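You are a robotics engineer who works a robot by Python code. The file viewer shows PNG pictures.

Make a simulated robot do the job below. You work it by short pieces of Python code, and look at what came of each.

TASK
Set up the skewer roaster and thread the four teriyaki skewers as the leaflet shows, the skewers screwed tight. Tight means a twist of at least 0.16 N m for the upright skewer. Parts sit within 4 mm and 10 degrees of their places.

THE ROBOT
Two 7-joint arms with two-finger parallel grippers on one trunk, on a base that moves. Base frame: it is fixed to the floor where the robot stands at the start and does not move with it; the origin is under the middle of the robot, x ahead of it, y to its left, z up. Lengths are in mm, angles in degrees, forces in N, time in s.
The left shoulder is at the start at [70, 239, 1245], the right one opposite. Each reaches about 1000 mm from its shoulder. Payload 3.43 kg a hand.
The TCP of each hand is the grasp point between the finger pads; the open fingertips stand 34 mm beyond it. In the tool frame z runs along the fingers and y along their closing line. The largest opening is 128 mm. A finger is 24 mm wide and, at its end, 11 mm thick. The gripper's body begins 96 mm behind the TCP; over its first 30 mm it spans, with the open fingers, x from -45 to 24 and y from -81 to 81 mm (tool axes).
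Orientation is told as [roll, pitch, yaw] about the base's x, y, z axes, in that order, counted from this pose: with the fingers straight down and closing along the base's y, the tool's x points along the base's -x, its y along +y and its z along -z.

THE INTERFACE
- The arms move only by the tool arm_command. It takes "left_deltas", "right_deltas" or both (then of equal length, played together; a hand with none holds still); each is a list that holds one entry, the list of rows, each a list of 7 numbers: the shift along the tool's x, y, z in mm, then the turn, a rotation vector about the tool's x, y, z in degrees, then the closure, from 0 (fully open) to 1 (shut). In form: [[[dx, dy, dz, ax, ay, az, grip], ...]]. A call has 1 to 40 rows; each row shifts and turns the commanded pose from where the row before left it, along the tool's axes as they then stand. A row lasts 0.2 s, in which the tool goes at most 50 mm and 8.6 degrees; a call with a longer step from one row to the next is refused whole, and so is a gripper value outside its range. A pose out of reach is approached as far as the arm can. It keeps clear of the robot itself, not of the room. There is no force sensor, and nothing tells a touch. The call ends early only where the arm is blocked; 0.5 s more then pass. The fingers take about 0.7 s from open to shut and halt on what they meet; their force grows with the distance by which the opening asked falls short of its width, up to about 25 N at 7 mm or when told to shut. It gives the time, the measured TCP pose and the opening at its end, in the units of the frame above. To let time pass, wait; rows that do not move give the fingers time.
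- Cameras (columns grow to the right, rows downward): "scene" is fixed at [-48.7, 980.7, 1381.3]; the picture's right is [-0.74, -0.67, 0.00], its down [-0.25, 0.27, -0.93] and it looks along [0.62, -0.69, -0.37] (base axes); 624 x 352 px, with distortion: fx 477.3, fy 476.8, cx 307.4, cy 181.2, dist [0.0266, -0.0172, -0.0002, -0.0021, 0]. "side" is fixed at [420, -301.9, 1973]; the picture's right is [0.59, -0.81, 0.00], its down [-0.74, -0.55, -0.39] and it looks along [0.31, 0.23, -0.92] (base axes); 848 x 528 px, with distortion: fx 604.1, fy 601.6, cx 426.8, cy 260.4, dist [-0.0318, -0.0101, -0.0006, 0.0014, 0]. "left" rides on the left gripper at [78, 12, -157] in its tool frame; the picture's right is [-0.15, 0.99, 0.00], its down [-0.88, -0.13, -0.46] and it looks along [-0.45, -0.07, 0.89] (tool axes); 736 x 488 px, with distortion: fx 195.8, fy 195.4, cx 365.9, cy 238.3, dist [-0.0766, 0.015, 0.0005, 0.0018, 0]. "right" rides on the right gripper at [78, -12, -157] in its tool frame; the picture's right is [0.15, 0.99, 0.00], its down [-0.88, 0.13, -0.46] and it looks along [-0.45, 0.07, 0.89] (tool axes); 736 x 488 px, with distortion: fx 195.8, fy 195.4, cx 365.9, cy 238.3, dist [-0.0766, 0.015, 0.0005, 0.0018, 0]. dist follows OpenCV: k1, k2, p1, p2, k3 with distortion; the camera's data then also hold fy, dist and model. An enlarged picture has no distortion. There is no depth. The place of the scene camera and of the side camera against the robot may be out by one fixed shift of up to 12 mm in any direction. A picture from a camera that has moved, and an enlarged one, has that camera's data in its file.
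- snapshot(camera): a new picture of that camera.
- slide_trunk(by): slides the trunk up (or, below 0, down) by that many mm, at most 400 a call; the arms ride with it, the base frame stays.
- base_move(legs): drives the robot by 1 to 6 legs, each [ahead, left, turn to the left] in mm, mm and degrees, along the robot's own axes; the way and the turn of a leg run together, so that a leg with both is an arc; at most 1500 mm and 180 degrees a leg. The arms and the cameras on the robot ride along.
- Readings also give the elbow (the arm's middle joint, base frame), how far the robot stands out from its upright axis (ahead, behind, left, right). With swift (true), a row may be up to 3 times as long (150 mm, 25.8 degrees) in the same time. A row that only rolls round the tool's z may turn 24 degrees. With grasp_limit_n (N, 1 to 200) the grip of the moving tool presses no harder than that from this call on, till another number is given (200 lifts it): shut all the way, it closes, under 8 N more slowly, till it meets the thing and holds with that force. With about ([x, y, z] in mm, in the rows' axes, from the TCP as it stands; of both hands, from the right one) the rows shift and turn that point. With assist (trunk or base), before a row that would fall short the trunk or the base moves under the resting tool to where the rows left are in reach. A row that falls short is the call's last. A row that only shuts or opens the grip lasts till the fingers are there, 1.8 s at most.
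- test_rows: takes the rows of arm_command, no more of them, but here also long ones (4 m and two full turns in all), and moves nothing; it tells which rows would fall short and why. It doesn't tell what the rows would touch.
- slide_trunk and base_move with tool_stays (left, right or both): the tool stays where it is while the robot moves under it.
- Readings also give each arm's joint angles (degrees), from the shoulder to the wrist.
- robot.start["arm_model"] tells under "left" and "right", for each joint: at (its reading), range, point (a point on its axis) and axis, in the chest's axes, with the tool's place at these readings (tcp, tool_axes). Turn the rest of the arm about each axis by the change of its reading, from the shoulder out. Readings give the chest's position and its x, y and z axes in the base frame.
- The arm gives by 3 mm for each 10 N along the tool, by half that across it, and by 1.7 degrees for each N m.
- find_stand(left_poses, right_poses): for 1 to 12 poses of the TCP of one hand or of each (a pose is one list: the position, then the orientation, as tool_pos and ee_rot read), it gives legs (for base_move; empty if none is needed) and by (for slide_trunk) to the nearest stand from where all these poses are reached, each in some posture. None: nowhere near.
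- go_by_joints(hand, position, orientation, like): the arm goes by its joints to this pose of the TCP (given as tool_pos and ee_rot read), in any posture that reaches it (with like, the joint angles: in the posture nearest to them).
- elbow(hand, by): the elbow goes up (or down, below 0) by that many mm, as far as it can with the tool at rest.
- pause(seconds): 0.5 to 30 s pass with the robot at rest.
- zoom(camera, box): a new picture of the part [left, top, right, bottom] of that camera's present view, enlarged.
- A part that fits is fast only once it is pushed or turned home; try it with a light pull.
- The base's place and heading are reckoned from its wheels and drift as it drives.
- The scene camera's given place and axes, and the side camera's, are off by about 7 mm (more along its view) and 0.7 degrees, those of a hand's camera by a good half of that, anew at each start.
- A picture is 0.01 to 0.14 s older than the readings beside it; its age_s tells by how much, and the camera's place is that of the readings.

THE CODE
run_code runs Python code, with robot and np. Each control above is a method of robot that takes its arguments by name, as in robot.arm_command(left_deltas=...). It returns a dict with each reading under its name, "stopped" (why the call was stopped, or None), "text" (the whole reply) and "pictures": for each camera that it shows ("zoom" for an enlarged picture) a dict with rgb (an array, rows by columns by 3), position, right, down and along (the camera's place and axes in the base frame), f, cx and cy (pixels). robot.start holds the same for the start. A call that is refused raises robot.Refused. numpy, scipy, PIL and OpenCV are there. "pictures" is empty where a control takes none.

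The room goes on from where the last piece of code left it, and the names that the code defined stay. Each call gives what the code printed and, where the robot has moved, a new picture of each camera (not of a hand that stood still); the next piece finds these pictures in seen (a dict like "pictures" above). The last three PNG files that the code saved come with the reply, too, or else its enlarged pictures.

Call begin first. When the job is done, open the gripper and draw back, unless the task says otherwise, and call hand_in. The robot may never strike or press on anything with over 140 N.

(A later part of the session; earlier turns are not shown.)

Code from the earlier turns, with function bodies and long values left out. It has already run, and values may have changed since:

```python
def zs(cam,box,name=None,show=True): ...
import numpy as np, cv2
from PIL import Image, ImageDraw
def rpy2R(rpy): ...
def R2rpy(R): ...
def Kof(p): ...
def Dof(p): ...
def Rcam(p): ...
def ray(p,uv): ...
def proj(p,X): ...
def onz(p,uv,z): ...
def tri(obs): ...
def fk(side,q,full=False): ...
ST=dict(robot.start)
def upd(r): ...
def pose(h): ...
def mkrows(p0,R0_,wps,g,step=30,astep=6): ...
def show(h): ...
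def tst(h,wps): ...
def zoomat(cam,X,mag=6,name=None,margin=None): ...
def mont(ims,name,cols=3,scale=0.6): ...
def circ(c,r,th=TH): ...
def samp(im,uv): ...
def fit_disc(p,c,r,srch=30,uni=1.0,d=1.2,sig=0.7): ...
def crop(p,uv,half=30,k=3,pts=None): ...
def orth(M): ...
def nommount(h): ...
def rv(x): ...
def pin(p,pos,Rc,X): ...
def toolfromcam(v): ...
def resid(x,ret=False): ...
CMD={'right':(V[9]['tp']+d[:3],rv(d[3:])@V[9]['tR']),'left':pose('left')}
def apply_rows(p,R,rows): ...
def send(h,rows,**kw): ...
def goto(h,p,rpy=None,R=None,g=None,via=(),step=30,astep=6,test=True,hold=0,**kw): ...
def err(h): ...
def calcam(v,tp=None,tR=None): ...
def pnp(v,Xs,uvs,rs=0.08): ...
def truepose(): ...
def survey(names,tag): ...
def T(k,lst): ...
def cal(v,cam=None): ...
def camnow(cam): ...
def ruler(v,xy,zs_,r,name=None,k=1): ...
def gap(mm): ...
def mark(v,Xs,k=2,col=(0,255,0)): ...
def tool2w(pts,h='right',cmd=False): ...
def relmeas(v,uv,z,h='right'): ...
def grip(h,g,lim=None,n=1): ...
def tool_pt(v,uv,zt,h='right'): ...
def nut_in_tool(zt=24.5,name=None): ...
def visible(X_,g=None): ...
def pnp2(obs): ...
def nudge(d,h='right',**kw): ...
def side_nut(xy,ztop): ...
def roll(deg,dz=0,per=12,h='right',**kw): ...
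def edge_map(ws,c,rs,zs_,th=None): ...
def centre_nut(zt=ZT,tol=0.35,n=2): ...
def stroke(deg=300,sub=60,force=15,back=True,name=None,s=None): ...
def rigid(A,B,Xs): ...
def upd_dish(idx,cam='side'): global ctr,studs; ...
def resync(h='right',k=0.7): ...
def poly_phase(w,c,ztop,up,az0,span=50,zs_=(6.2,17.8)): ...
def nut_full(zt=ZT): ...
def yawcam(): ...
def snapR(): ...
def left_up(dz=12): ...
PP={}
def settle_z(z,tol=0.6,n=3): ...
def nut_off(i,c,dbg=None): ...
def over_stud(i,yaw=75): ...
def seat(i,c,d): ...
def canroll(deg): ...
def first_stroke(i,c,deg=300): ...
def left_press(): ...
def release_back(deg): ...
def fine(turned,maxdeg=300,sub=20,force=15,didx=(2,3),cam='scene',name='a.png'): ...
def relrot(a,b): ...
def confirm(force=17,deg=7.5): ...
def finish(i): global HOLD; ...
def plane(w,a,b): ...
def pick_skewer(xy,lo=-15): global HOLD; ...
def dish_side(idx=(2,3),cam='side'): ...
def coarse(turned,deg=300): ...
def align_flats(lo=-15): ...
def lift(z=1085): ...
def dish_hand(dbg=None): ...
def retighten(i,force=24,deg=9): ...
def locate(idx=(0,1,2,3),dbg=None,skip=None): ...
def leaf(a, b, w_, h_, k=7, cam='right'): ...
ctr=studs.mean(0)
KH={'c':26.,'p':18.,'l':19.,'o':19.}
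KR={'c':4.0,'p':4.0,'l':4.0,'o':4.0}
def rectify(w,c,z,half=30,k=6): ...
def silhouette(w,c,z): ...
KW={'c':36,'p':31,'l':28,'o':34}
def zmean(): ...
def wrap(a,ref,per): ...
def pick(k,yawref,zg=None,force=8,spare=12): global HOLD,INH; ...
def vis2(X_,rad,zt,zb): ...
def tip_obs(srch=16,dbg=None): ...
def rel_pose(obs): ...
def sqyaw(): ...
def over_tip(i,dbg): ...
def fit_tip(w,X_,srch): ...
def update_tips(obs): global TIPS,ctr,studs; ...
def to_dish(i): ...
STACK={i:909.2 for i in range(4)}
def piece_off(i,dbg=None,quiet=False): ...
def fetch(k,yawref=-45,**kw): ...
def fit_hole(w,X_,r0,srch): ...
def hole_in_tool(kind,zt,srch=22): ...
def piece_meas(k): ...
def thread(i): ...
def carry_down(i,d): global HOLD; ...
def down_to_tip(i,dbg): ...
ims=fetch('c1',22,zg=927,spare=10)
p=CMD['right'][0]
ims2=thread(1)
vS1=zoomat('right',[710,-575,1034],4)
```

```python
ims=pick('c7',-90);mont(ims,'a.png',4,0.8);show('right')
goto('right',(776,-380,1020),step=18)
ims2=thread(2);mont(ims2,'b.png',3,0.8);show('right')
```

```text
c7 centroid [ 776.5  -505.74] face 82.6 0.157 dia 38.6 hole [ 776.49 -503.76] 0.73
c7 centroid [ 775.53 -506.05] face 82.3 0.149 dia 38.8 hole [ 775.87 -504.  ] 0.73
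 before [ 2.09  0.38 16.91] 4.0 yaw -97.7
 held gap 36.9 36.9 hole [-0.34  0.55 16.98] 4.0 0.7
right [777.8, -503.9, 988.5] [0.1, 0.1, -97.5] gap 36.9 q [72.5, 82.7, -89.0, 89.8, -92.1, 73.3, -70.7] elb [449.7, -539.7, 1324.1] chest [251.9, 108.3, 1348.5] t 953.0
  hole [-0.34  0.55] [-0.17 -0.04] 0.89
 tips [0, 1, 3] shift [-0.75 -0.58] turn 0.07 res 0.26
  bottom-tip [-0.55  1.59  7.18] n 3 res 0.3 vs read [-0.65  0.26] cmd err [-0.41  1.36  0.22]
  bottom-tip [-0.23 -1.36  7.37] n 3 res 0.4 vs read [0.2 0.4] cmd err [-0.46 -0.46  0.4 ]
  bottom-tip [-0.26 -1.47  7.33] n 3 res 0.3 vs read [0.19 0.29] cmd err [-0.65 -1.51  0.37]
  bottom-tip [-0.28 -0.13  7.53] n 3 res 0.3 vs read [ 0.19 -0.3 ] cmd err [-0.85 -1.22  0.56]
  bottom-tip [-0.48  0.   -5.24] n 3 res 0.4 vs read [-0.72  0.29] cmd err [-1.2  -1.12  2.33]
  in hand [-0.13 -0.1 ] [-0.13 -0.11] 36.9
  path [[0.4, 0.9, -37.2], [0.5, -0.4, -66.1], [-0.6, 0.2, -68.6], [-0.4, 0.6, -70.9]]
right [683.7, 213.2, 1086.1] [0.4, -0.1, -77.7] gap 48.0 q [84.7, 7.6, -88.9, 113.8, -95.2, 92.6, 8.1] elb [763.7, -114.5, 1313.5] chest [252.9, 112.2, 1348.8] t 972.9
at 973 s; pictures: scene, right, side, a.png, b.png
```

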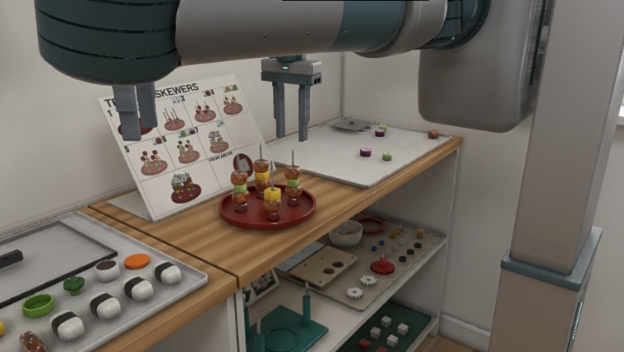

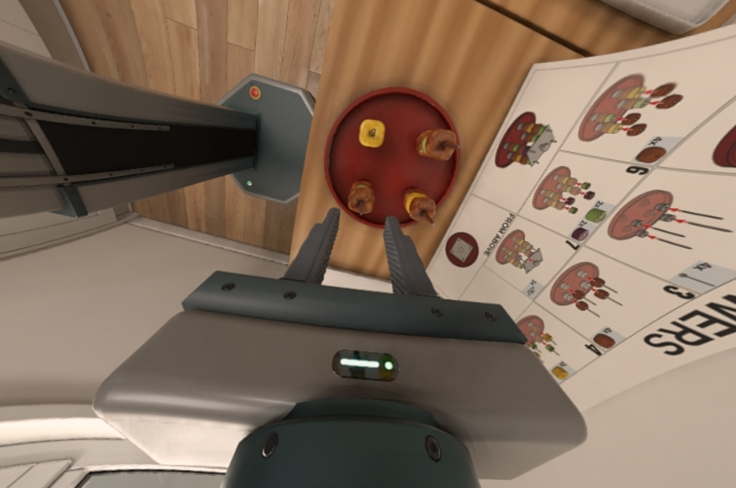

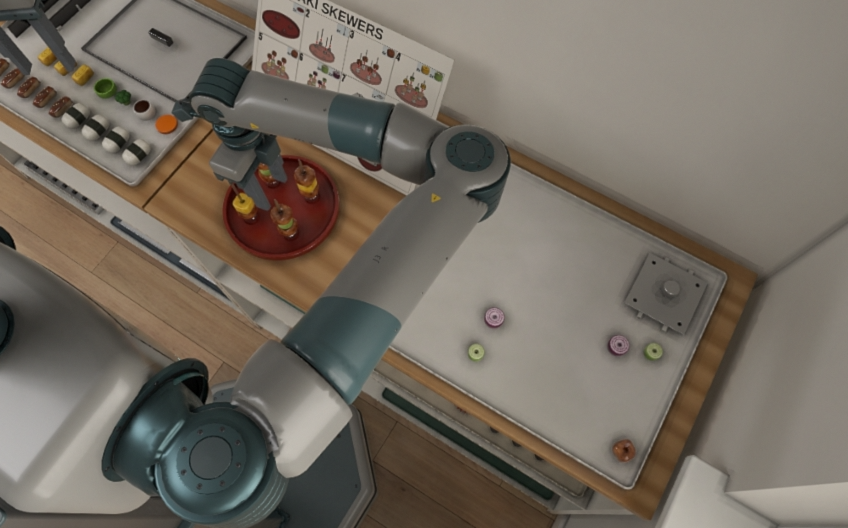

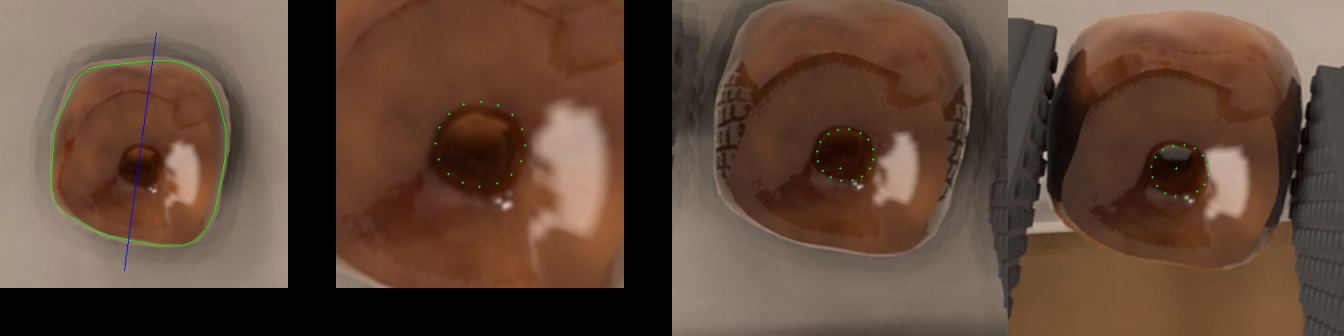

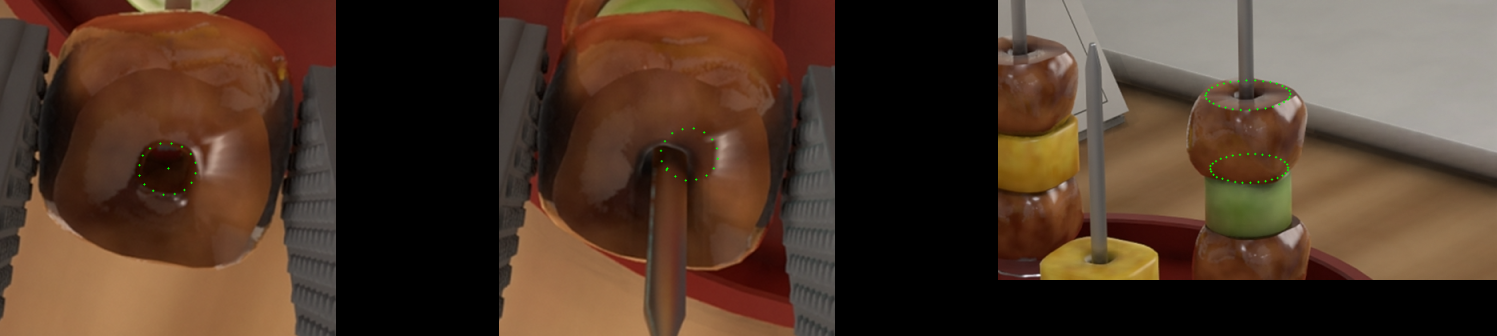

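```python
R8=rpy2R((0,-12,-121));c8=np.array([*PP['c8'][:2],896.]);p8=c8-R8@[0,0,27.5]
goto('right',(730,-380,1030),R=R8,via=[((740,60,1085),rpy2R((0,0,-90))),((760,-200,1050),rpy2R((0,0,-115)))],g=gap(70),step=28,astep=8);resync();show('right');print(ST['stands out'])
goto('right',p8+[0,0,75],step=12);resync();show('right');print(ST['stands out'])
xy,face,h,ims=piece_meas('c8');mont(ims,'a.png',2,1)
print(tool2w([[-45,16,-96],[-45,-16,-96],[-20,64,-96],[-20,-64,-96]])-[0,0,75])
```

```text
right [731.3, -381.8, 1028.2] [-0.4, -11.8, -120.9] gap 70.2 q [76.9, 78.7, -89.6, 113.7, -101.0, 90.9, -18.9] elb [481.2, -528.7, 1325.6] chest [252.3, 109.2, 1351.9] t 978.8
[532.0, 299.0, 740.0, 726.0]
right [702.4, -514.8, 999.5] [-0.4, -11.7, -120.8] gap 70.2 q [72.0, 88.5, -89.4, 102.5, -101.6, 82.5, -38.6] elb [411.3, -547.8, 1331.7] chest [251.2, 107.8, 1345.1] t 981.7
[489.0, 299.0, 739.0, 731.0]
c8 centroid [ 697.04 -520.95] face 67.8 0.059 dia 40.5 hole [ 697.11 -519.58] 0.95
[[ 704.11 -544.48 1027.52]
 [ 676.65 -528.06 1027.74]
 [ 757.84 -548.09 1022.12]
 [ 647.99 -482.4  1023.  ]]
at 982 s; pictures: scene, right, side, a.png
```

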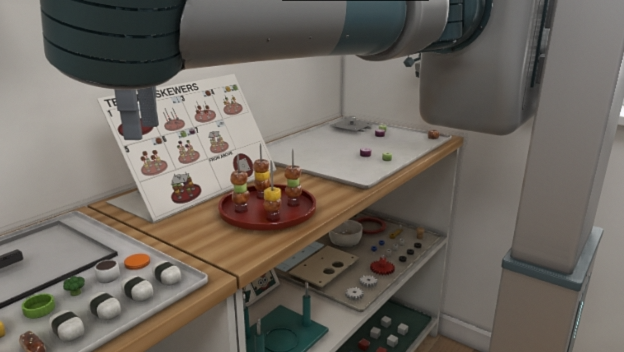

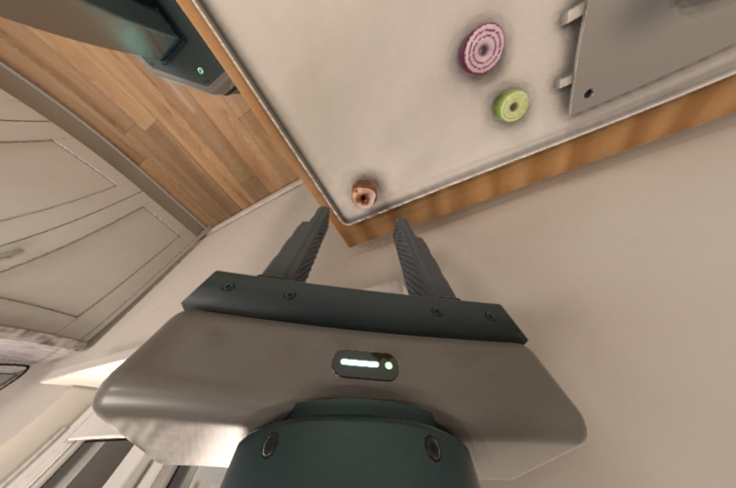

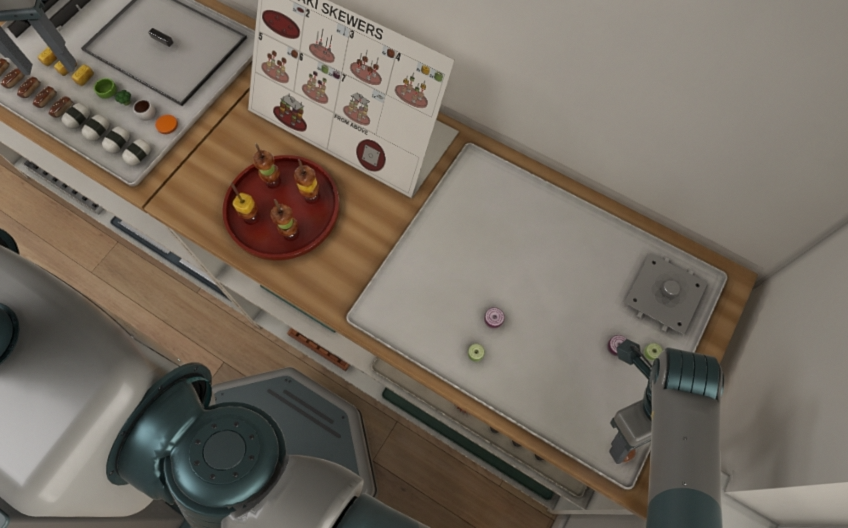

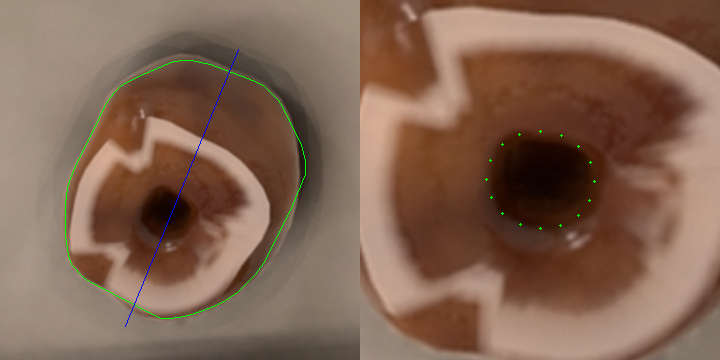

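```python
c8=np.array([697.0,-520.2,896.]);p8=c8-R8@[0,0,28]
goto('right',p8+[0,0,30],g=gap(48),step=10);resync(k=.6);goto('right',p8+[0,0,0.5],step=6);resync(k=.5);print(ST['right_tool_pos'],p8)
a=zoomat('right',c8)['rgb']
grip('right',1,8);print(ST['right_finger_gap']);z8=zmean();resync(k=.5)
p=CMD['right'][0].copy();dst=p+[65,150,0]
goto('right',dst+[0,0,30],via=[(p+[0,0,10],None),(p+[5,12,30],None)],step=12);resync(k=.6);b=zoomat('right',tool2w([0,0,28]))['rgb']
goto('right',[dst[0],dst[1],z8+3],step=6);z=zmean();nudge([0,0,z8+0.3-z]);print(z8,zmean())
grip('right',gap(52));resync(k=.5);nudge([0,0,70],step=12)
PP['c8'][:2]=c8[:2]+[65,150]
goto('right',(*PP['c8'][:2],1005),(0,0,-110),g=gap(72));resync();xy,face,h,ims=piece_meas('c8');mont([a,b,ims[0]],'a.png',3,0.7)
```

```text
[699.3, -515.3, 923.8] [ 700.   -515.21  923.39]
36.4
923.1226152605369 924.2523779900814
c8 centroid [ 760.68 -370.67] face 67.9 0.087 dia 38.8 hole [ 760.78 -369.04] 0.53
at 996 s; pictures: scene, right, side, a.png
```

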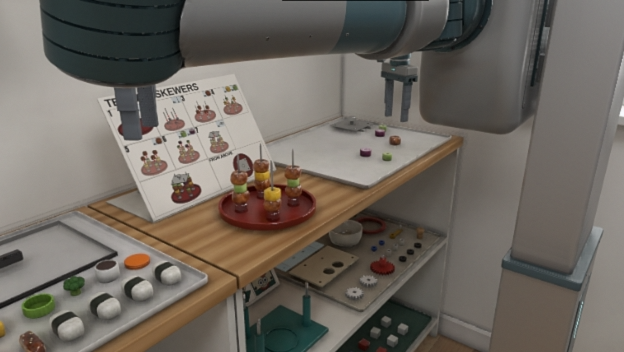

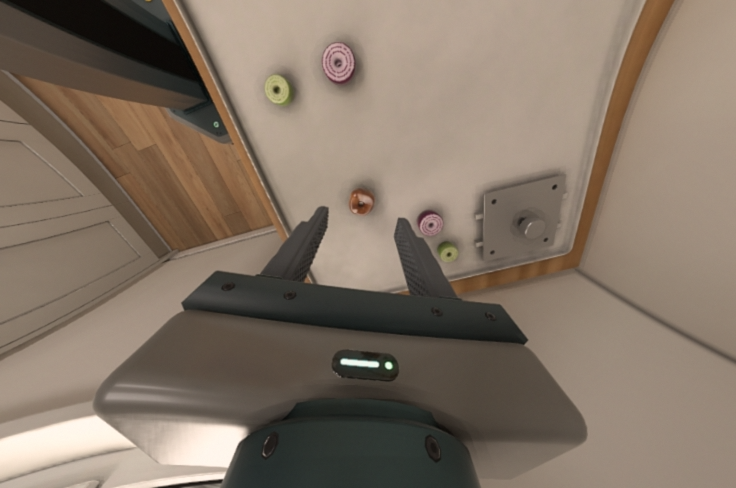

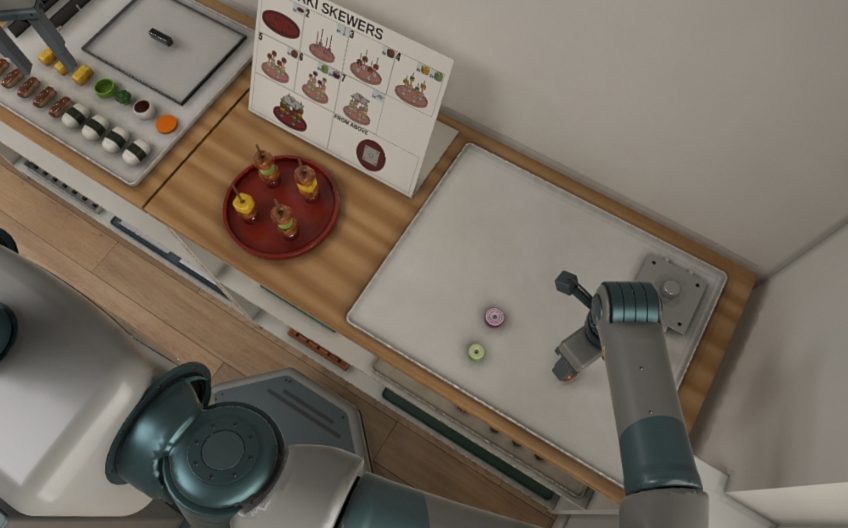

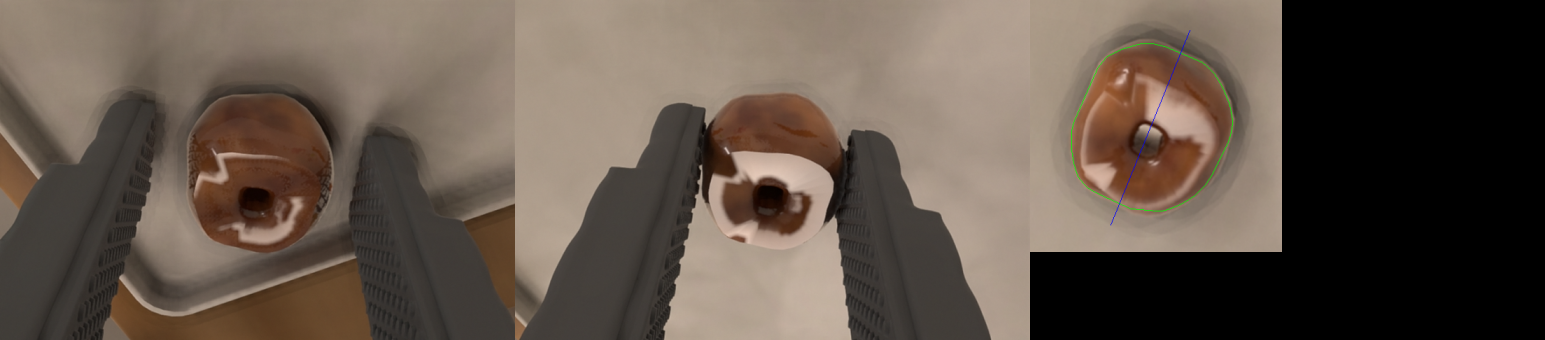

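```python
PP['c8'][:2]=[760.7,-370.0]
goto('right',(*PP['c8'][:2],1005),(0,0,-28),astep=8);resync()
ims=pick('c8',-28);mont(ims,'a.png',4,0.8);show('right')
ims2=thread(3);mont(ims2,'b.png',3,0.8);show('right')
zoomat('scene',[*ctr[:2],955],4.5,'c.png');
```

```text
c8 centroid [ 760.4 -370.4] face 59.9 0.14 dia 38.7 hole [ 763.57 -368.13] 0.41
c8 centroid [ 761.52 -370.93] face 59.3 0.133 dia 38.9 hole [ 759.58 -369.93] 0.36
 before [ 2.9  -1.7  17.25] 4.0 yaw -30.7
 held gap 36.2 36.2 hole [-0.43 -0.19 17.7 ] 4.0 0.7
right [760.0, -371.1, 990.0] [0.1, -0.1, -30.6] gap 36.2 q [68.9, 79.5, -85.2, 109.3, -99.2, 76.0, -114.3] elb [471.5, -528.2, 1312.1] chest [252.9, 108.5, 1350.7] t 1009.4
  hole [-0.43 -0.19] [-1.08  0.36] 0.94
 tips [0, 1, 2] shift [ 0.87 -0.64] turn -0.03 res 0.18
  bottom-tip [-1.66  0.42  5.9 ] n 3 res 0.6 vs read [ 0.67 -0.72] cmd err [-1.07 -0.13 -0.74]
  bottom-tip [-0.31  0.04  5.75] n 3 res 0.5 vs read [ 0.29 -0.46] cmd err [-0.9  -0.23 -0.9 ]
  bottom-tip [ 0.69 -0.94 -6.38] n 3 res 0.6 vs read [ 0.13 -0.01] cmd err [ 0.28 -0.93 -0.28]
  in hand [-1.15  0.36] [-1.12  0.34] 36.2
  path [[0.2, 0.5, -35.8], [-0.4, -0.3, -66.0], [-0.6, 0.3, -69.7]]
right [664.2, 301.3, 1085.9] [0.1, 0.2, -167.6] gap 48.4 q [81.6, -4.7, -85.4, 103.0, -97.4, 97.1, 98.7] elb [748.8, -25.4, 1285.9] chest [252.7, 112.3, 1345.1] t 1026.0
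at 1026 s; pictures: scene, right, side, a.png, b.png, c.png
```

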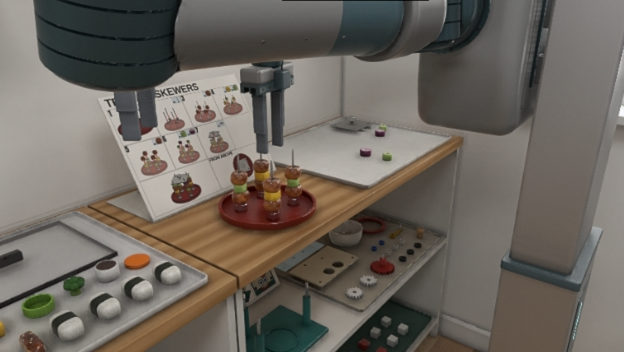

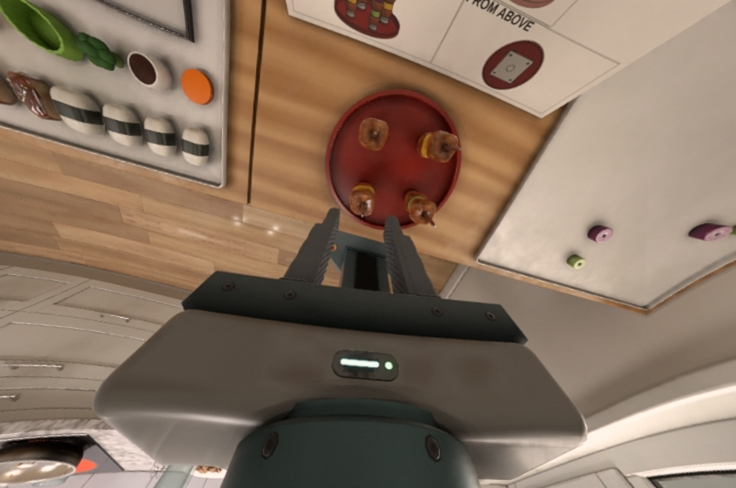

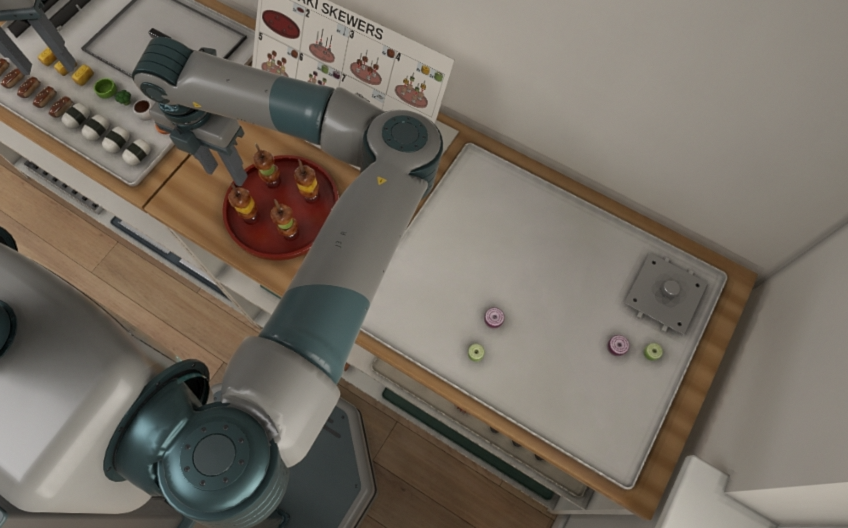

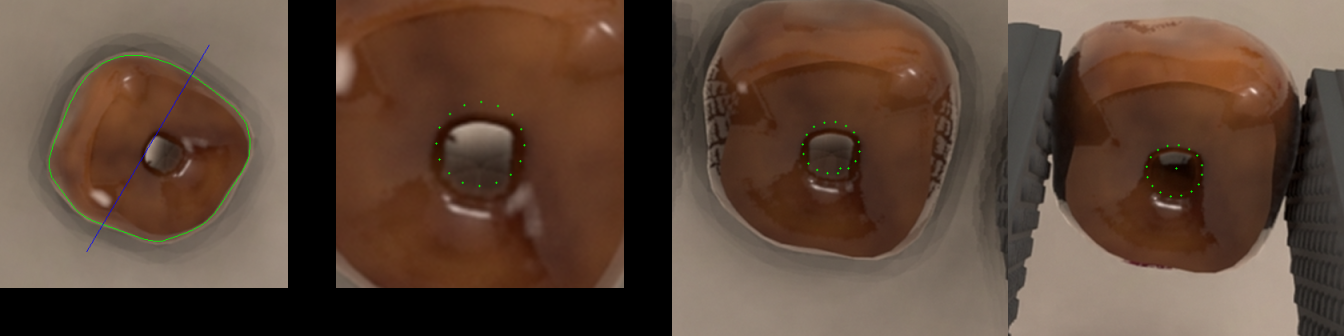

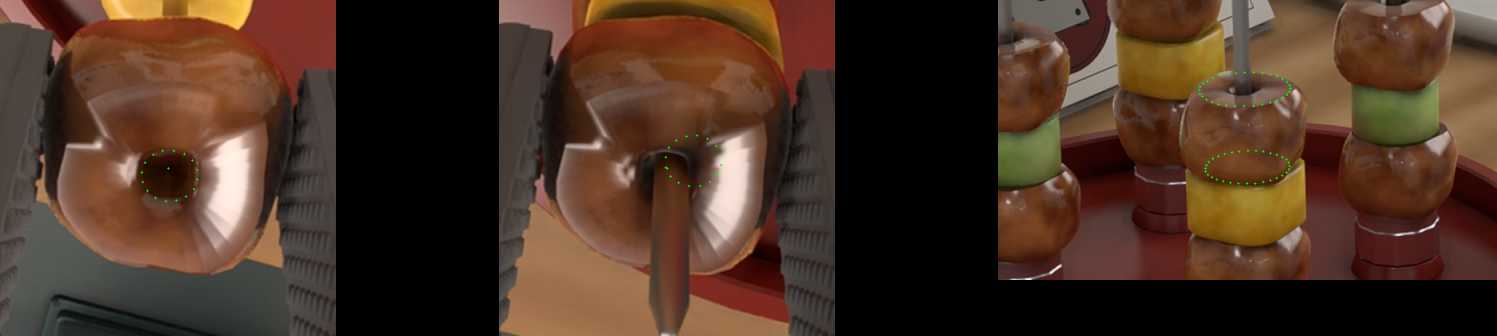

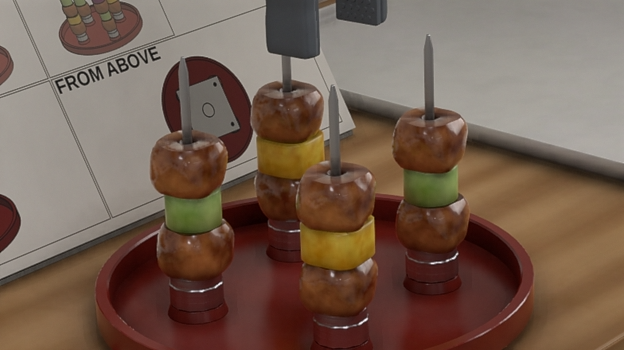

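```python
ims=fetch('l3',-25);mont(ims,'a.png',4,0.8);ims2=thread(1);mont(ims2,'b.png',3,0.8);show('right')
```

```text
l3 centroid [ 695.07 -219.61] face 58.7 0.008 dia 31.6 hole [ 693.37 -219.14] 0.87
l3 centroid [ 694.67 -219.34] face 57.4 0.004 dia 31.7 hole [ 692.76 -218.82] 0.82
 before [ 1.5  -0.38 20.21] 3.7 yaw -25
 held gap 27.3 27.2 hole [ 0.23  0.28 20.36] 3.7 0.6
right [694.1, -220.1, 989.8] [0.4, 0.3, -24.9] gap 27.2 q [74.1, 71.7, -93.2, 130.9, -105.7, 79.2, -89.9] elb [526.4, -507.5, 1298.6] chest [252.3, 108.6, 1342.9] t 1039.9
  hole [0.23 0.28] [ 1.4  -0.09] 0.78
 tips [0, 2, 3] shift [-0.84  0.58] turn 0.05 res 0.19
  bottom-tip [0.98 0.26 5.47] n 3 res 0.4 vs read [0.84 0.46] cmd err [ 1.18  0.47 -1.06]
  bottom-tip [1.09 0.61 4.68] n 3 res 0.7 vs read [-0.68  0.17] cmd err [ 1.95  1.   -1.85]
  bottom-tip [ 0.33 -0.75  4.2 ] n 3 res 0.2 vs read [-0.18 -0.18] cmd err [ 1.95  0.06 -2.32]
  bottom-tip [-0.06  0.19  4.53] n 3 res 0.7 vs read [-0.49 -0.03] cmd err [ 1.79  0.5  -1.99]
  bottom-tip [-0.81  0.35 -7.48] n 3 res 0.5 vs read [-0.52  0.78] cmd err [ 1.01  0.72 -2.47]
  in hand [ 1.4  -0.09] [ 1.5  -0.06] 27.2
  path [[-0.9, 0.4, -35.5], [-0.7, -0.2, -39.9], [0.3, -0.3, -45.3]]
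right [771.7, 229.9, 1084.5] [0.2, 0.1, 12.4] gap 39.9 q [87.0, 6.9, -89.0, 97.7, -93.0, 90.8, -97.4] elb [763.6, -112.5, 1319.4] chest [253.1, 111.7, 1339.9] t 1054.1
at 1054 s; pictures: scene, right, side, a.png, b.png
```

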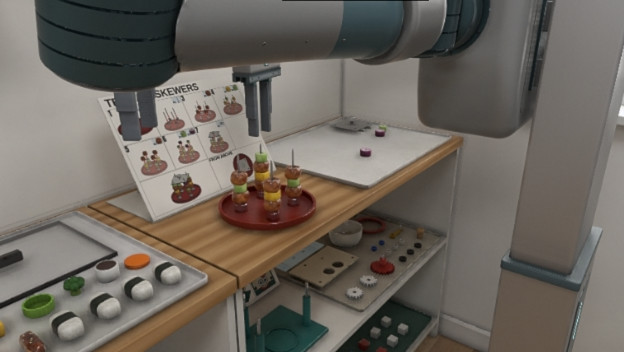

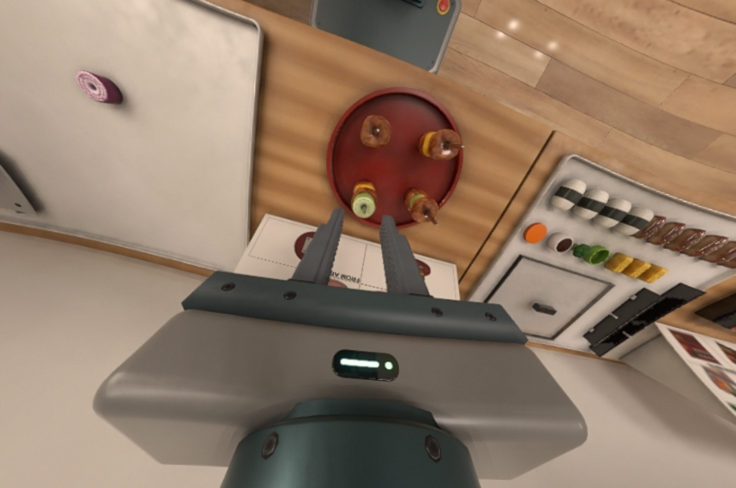

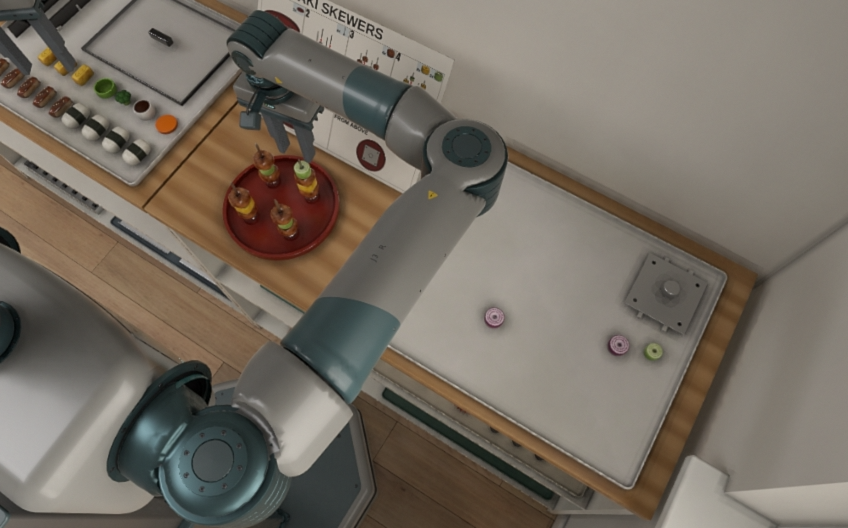

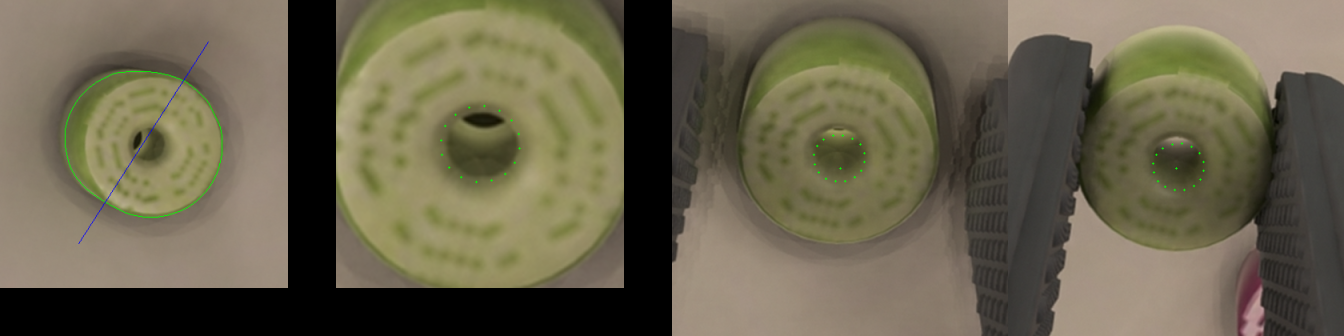

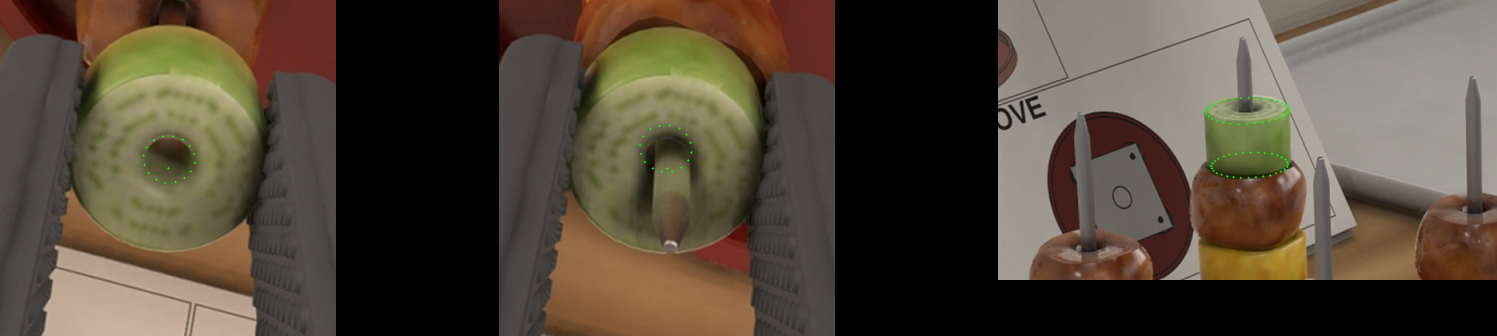

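```python
ims=fetch('o1',-35);mont(ims,'a.png',4,0.8);ims2=thread(0);mont(ims2,'b.png',3,0.8);show('right')
```

```text
o1 centroid [ 768.31 -210.21] face 18.5 0.127 dia 26.1 hole [ 767.26 -209.8 ] 0.81
o1 centroid [ 768.6  -209.92] face 19.0 0.128 dia 26.2 hole [ 767.2  -209.24] 0.75
 before [-1.92 -0.86 21.8 ] 3.7 yaw -35
 held gap 34.2 34.1 hole [-0.17  0.24 21.4 ] 3.7 0.6
right [769.6, -209.9, 991.4] [-0.3, 0.1, -35.3] gap 34.1 q [76.3, 64.4, -91.1, 118.9, -101.8, 81.4, -85.0] elb [572.3, -477.8, 1290.4] chest [252.3, 109.7, 1339.5] t 1067.3
  hole [-0.17  0.24] [ 0.73 -0.1 ] 0.84
 tips [2, 3] shift [ 0.41 -0.37] turn -0.02 res 0.0
  bottom-tip [0.36 0.95 8.15] n 3 res 0.3 vs read [-0.02 -0.15] cmd err [-0.22  0.89  0.45]
  bottom-tip [-0.83  0.11  7.9 ] n 3 res 0.6 vs read [-0.27 -0.12] cmd err [-1.15  0.72  0.2 ]
  bottom-tip [-0.67  0.06  7.83] n 3 res 0.6 vs read [-0.4  -0.29] cmd err [-1.57  0.75  0.13]
  bottom-tip [ 0.44  0.6  -9.22] n 3 res 1.2 vs read [ 0.36 -0.69] cmd err [-0.69  1.31 -2.09]
  in hand [ 0.76 -0.11] [ 0.78 -0.12] 34.1
  path [[0.9, -0.1, -38.4], [-0.0, -0.3, -44.6]]
right [749.6, 317.9, 1082.5] [0.1, -0.1, 12.7] gap 47.2 q [87.6, -5.0, -90.1, 87.6, -92.6, 89.8, -95.7] elb [750.7, -21.9, 1324.9] chest [252.7, 111.6, 1339.8] t 1081.2
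at 1081 s; pictures: scene, right, side, a.png, b.png
```

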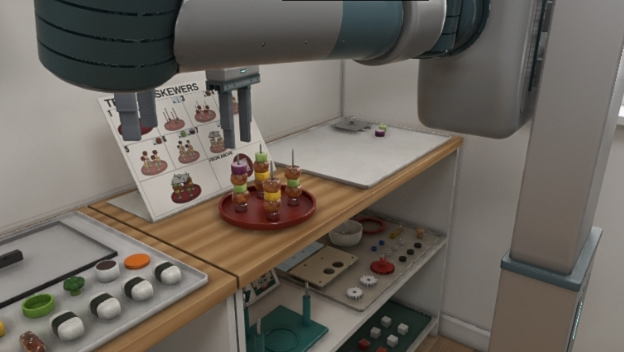

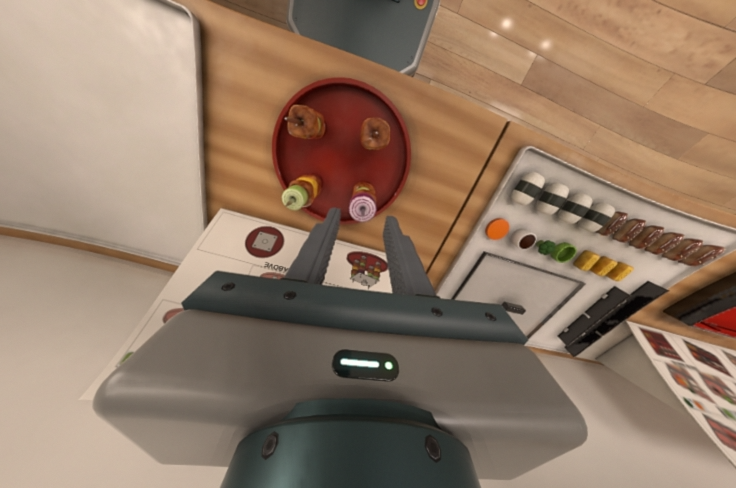

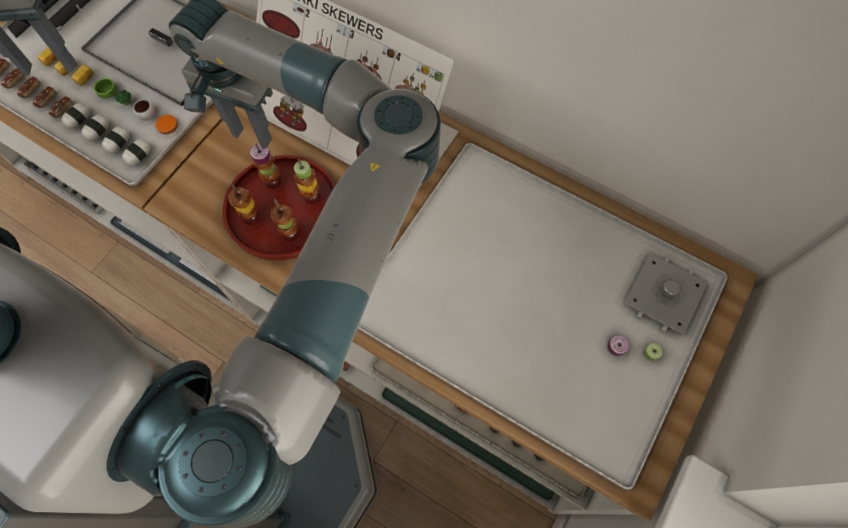

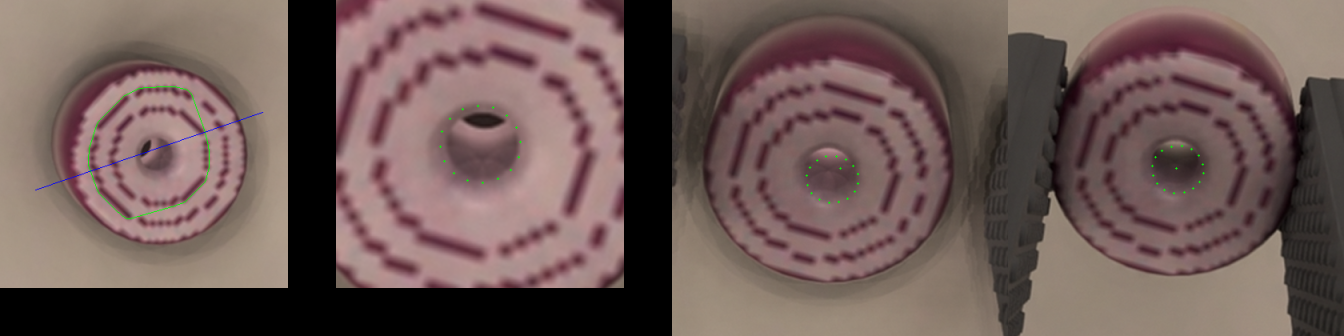

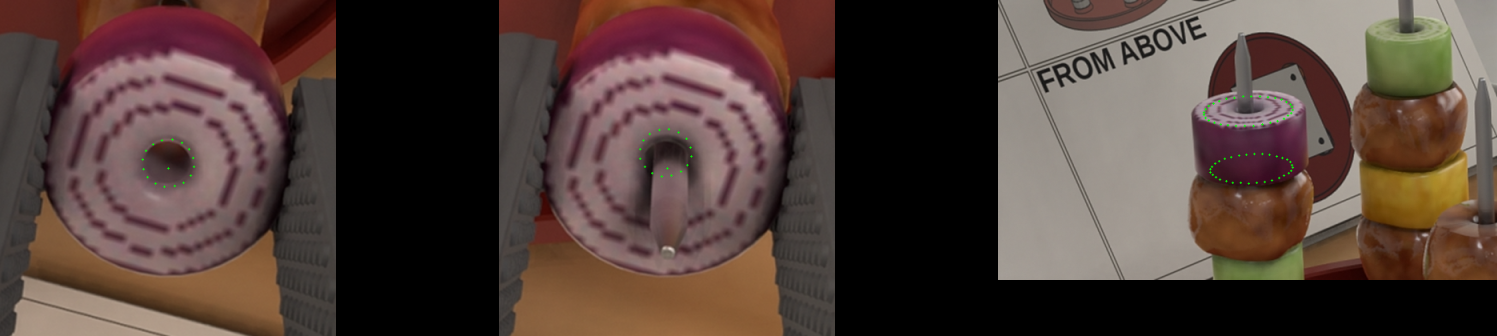

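```python
def piece_meas(k):
    kind=k[0];c=PP[k];v=zoomat('right',[c[0],c[1],883+KH[kind]/2]);w=cal(v);zt=883+KH[kind]-1
    if kind in 'ol':
        uv,r_,s_,pts=fit_hole(w,[c[0],c[1],zt],KR[kind],22);h=onz(w,uv,zt)
        uv2,r2,s2,pts2=fit_disc(w,[h[0],h[1],zt+1],KW[kind]/2-0.4,srch=10,uni=0);xy=onz(w,uv2,zt+1)[:2]
        print(k,'top',xy,round(r2,1),'hole',h[:2],round(s_,2));assert np.linalg.norm(xy-h[:2])<3
        return xy,0,h,[crop(v,uv2,120,1.5,pts2[::2]),crop(v,uv,60,3,pts[::4])]
    xy,face,q,dia,im=silhouette(w,c,883+KH[kind]/2)
    uv,r_,s_,pts=fit_hole(w,[*xy,zt],KR[kind],14);h=onz(w,uv,zt)
    return xy,face,h,[im,crop(v,uv,60,3,pts[::4])]
ims=fetch('o2',-58);mont(ims,'a.png',4,0.8);print(ST['stands out']);ims2=thread(2);mont(ims2,'b.png',3,0.8);show('right')
```

```text
o2 top [ 855.74 -422.22] 17.0 hole [ 855.35 -421.98] 0.87
o2 top [ 854.78 -422.05] 17.0 hole [ 854.48 -421.76] 0.84
 before [-0.76  1.   19.54] 3.7 yaw -58
 held gap 35.2 35.2 hole [-1.01 -0.1  19.65] 3.7 0.6
right [854.1, -423.3, 990.5] [-0.1, 0.1, -58.1] gap 35.2 q [75.2, 71.0, -87.8, 86.4, -94.2, 78.0, -101.7] elb [533.4, -509.0, 1301.6] chest [252.6, 107.5, 1342.7] t 1096.3
[632.0, 299.0, 739.0, 700.0]
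  hole [-1.01 -0.1 ] [-0.03 -0.31] 0.88
 dropped 0
 tips [0, 1, 3] shift [-0.65  0.61] turn -0.03 res 0.02
  bottom-tip [ 0.82 -0.44  4.43] n 3 res 0.1 vs read [-0.26  0.78] cmd err [ 0.28 -0.07 -1.29]
  bottom-tip [ 0.58 -1.42  5.48] n 3 res 0.5 vs read [ 0.34 -0.02] cmd err [ 0.62 -1.39 -0.24]
  bottom-tip [ 0.24 -0.38  5.83] n 2 res 0.5 vs read [-0.83 -0.58] cmd err [ 0.67 -1.35  0.1 ]
  bottom-tip [-0.08 -0.66 -7.75] n 3 res 0.1 vs read [-1.02  0.63] cmd err [ 0.51 -1.77 -0.65]
  in hand [-0.03 -0.32] [-0.03 -0.32] 35.2
  path [[-0.9, 0.1, -36.5], [0.1, 1.1, -40.2], [0.2, 0.2, -44.6]]
right [683.2, 211.7, 1086.5] [-0.1, -0.1, -77.5] gap 46.6 q [86.7, 7.8, -89.4, 113.9, -93.1, 91.5, 7.9] elb [765.1, -116.6, 1316.2] chest [253.2, 112.1, 1341.5] t 1112.4
at 1112 s; pictures: scene, right, side, a.png, b.png
```

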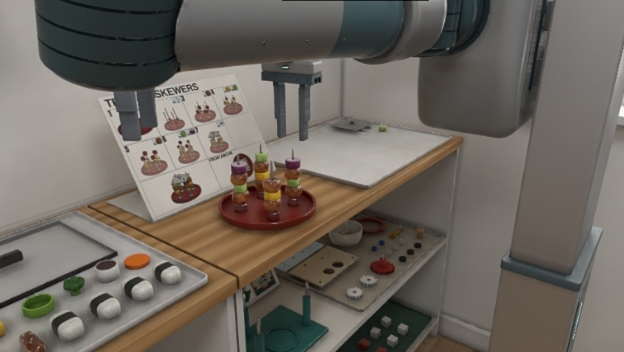

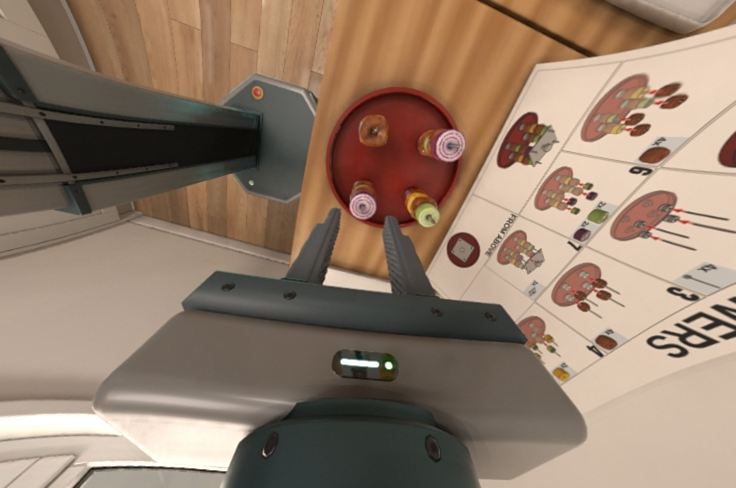

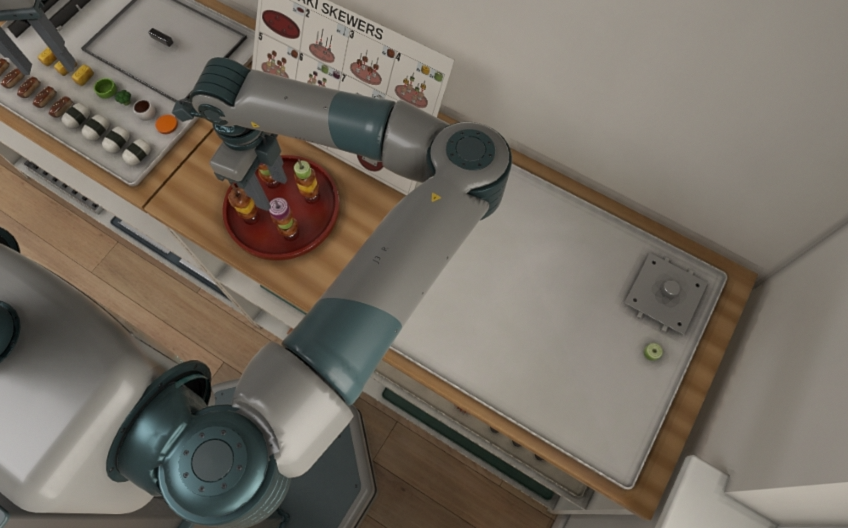

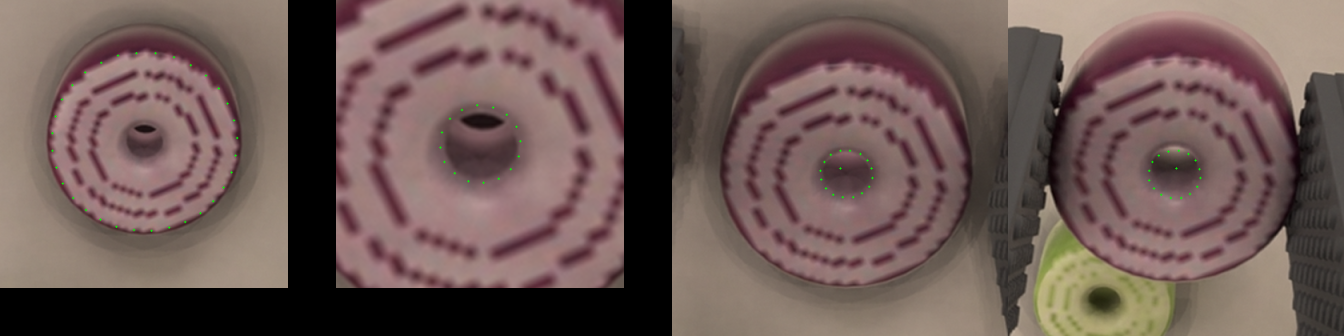

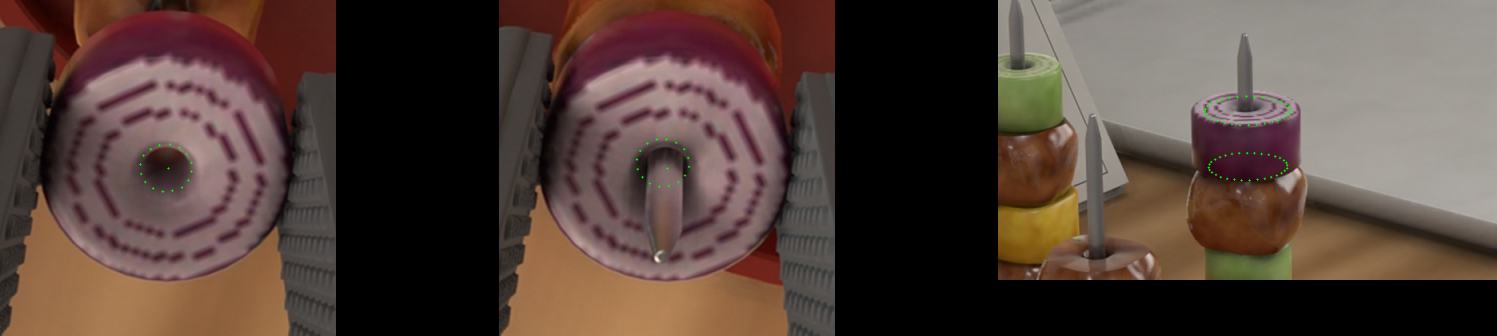

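```python
ims=fetch('l4',-28);mont(ims,'a.png',4,0.8);print(ST['stands out'])
vP0=zoomat('right',[995,-446,900],4)
ims2=thread(3);mont(ims2,'b.png',3,0.8);show('right')
a=zoomat('scene',[995,-446,905],12);b=zoomat('side',[995,-446,900],5.5);vPs,vPd=a,b;mont([a['rgb'],b['rgb']],'c.png',2,1)
```

```text
l4 top [ 882.33 -480.38] 13.6 hole [ 881.73 -480.15] 0.84
l4 top [ 881.56 -479.82] 13.6 hole [ 880.92 -479.57] 0.83
 before [ 1.14 -1.36 20.99] 3.7 yaw -28
 held gap 28.2 28.2 hole [ 1.04 -0.25 21.79] 3.7 0.6
right [879.5, -478.3, 988.8] [-0.1, 0.1, -27.9] gap 28.2 q [79.6, 68.7, -93.1, 73.3, -90.1, 76.6, -142.9] elb [547.0, -497.5, 1304.8] chest [252.4, 109.0, 1339.0] t 1127.0
[640.0, 299.0, 739.0, 703.0]
  hole [ 1.04 -0.25] [-1.07 -0.25] 0.91
Traceback (most recent call last):
  File "code91", line 4, in <module>
    ims2=thread(3);mont(ims2,'b.png',3,0.8);show('right')
  File "code75", line 5, in thread
    if np.linalg.norm(c0[0]-INH['hole'])>2: mont([c0[3]],'a.png',1,1);raise RuntimeError('piece moved in the hand')
                                                                      ^^^^^^^^^^^^^^^^^^^^^^^^^^^^^^^^^^^^^^^^^^^^^
RuntimeError: piece moved in the hand
at 1137 s; pictures: scene, right, side, a.png
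```

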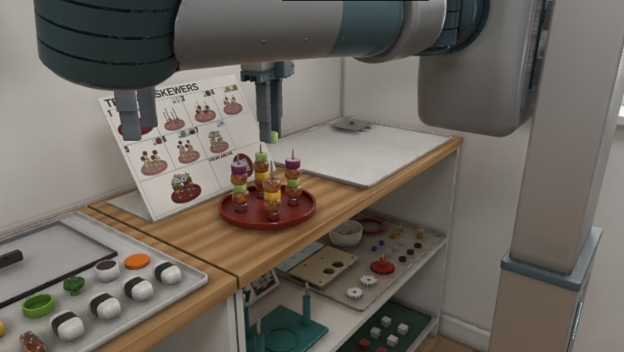

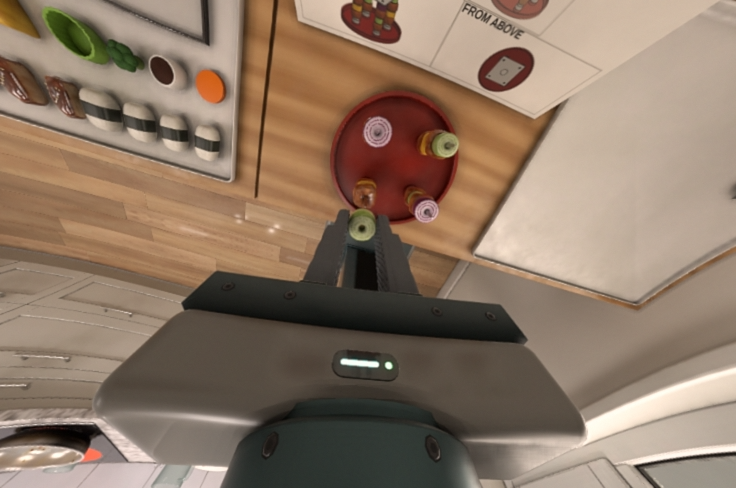

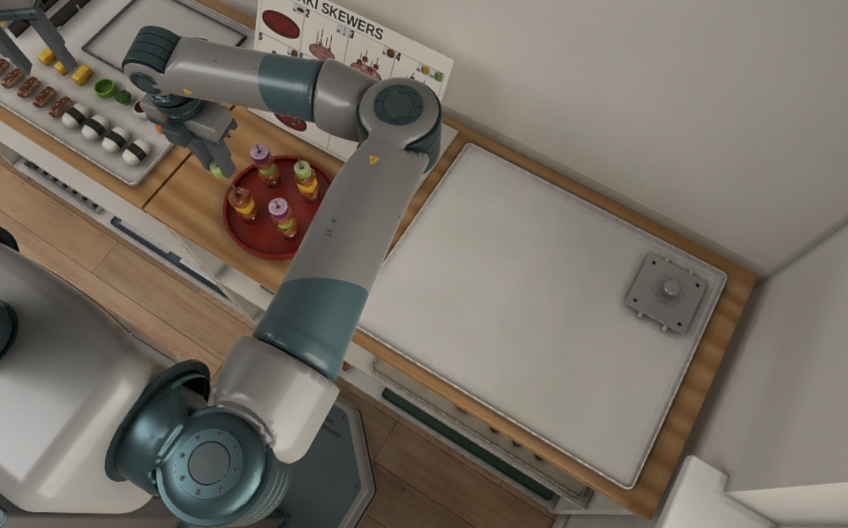

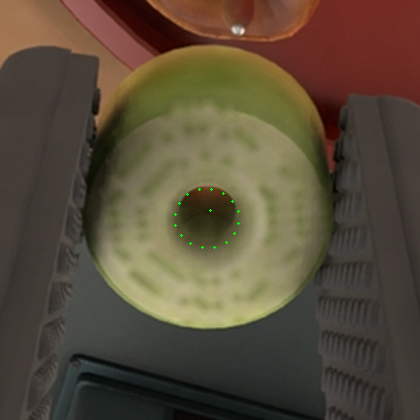

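```python
c0=hole_in_tool('l',INH['zt']);print(c0[:3],ST['right_finger_gap'],INH)
v=zoomat('right',tool2w([0,0,INH['zt']]));w=calcam(v,np.zeros(3),np.eye(3));uv,r_,s_,pts=fit_disc(w,[0,0,INH['zt']-1],13.6,srch=14,uni=0);print(onz(w,uv,INH['zt']-1),r_)
b=zoomat('scene',tool2w([0,0,30]),12)
mont([ims[3],c0[3],b['rgb']],'a.png',3,1)
```

```text
(array([-1.07, -0.26, 21.79]), 3.7, np.float32(0.91189754)) 28.2 {'k': 'l4', 'kind': 'l', 'hole': array([ 1.04, -0.25, 21.79]), 'zb': np.float64(40.29261798915945), 'zt': np.float64(21.792617989159453)}
[-1.02 -0.41 20.79] 13.824745885688934
at 1137 s; pictures: a.png
```

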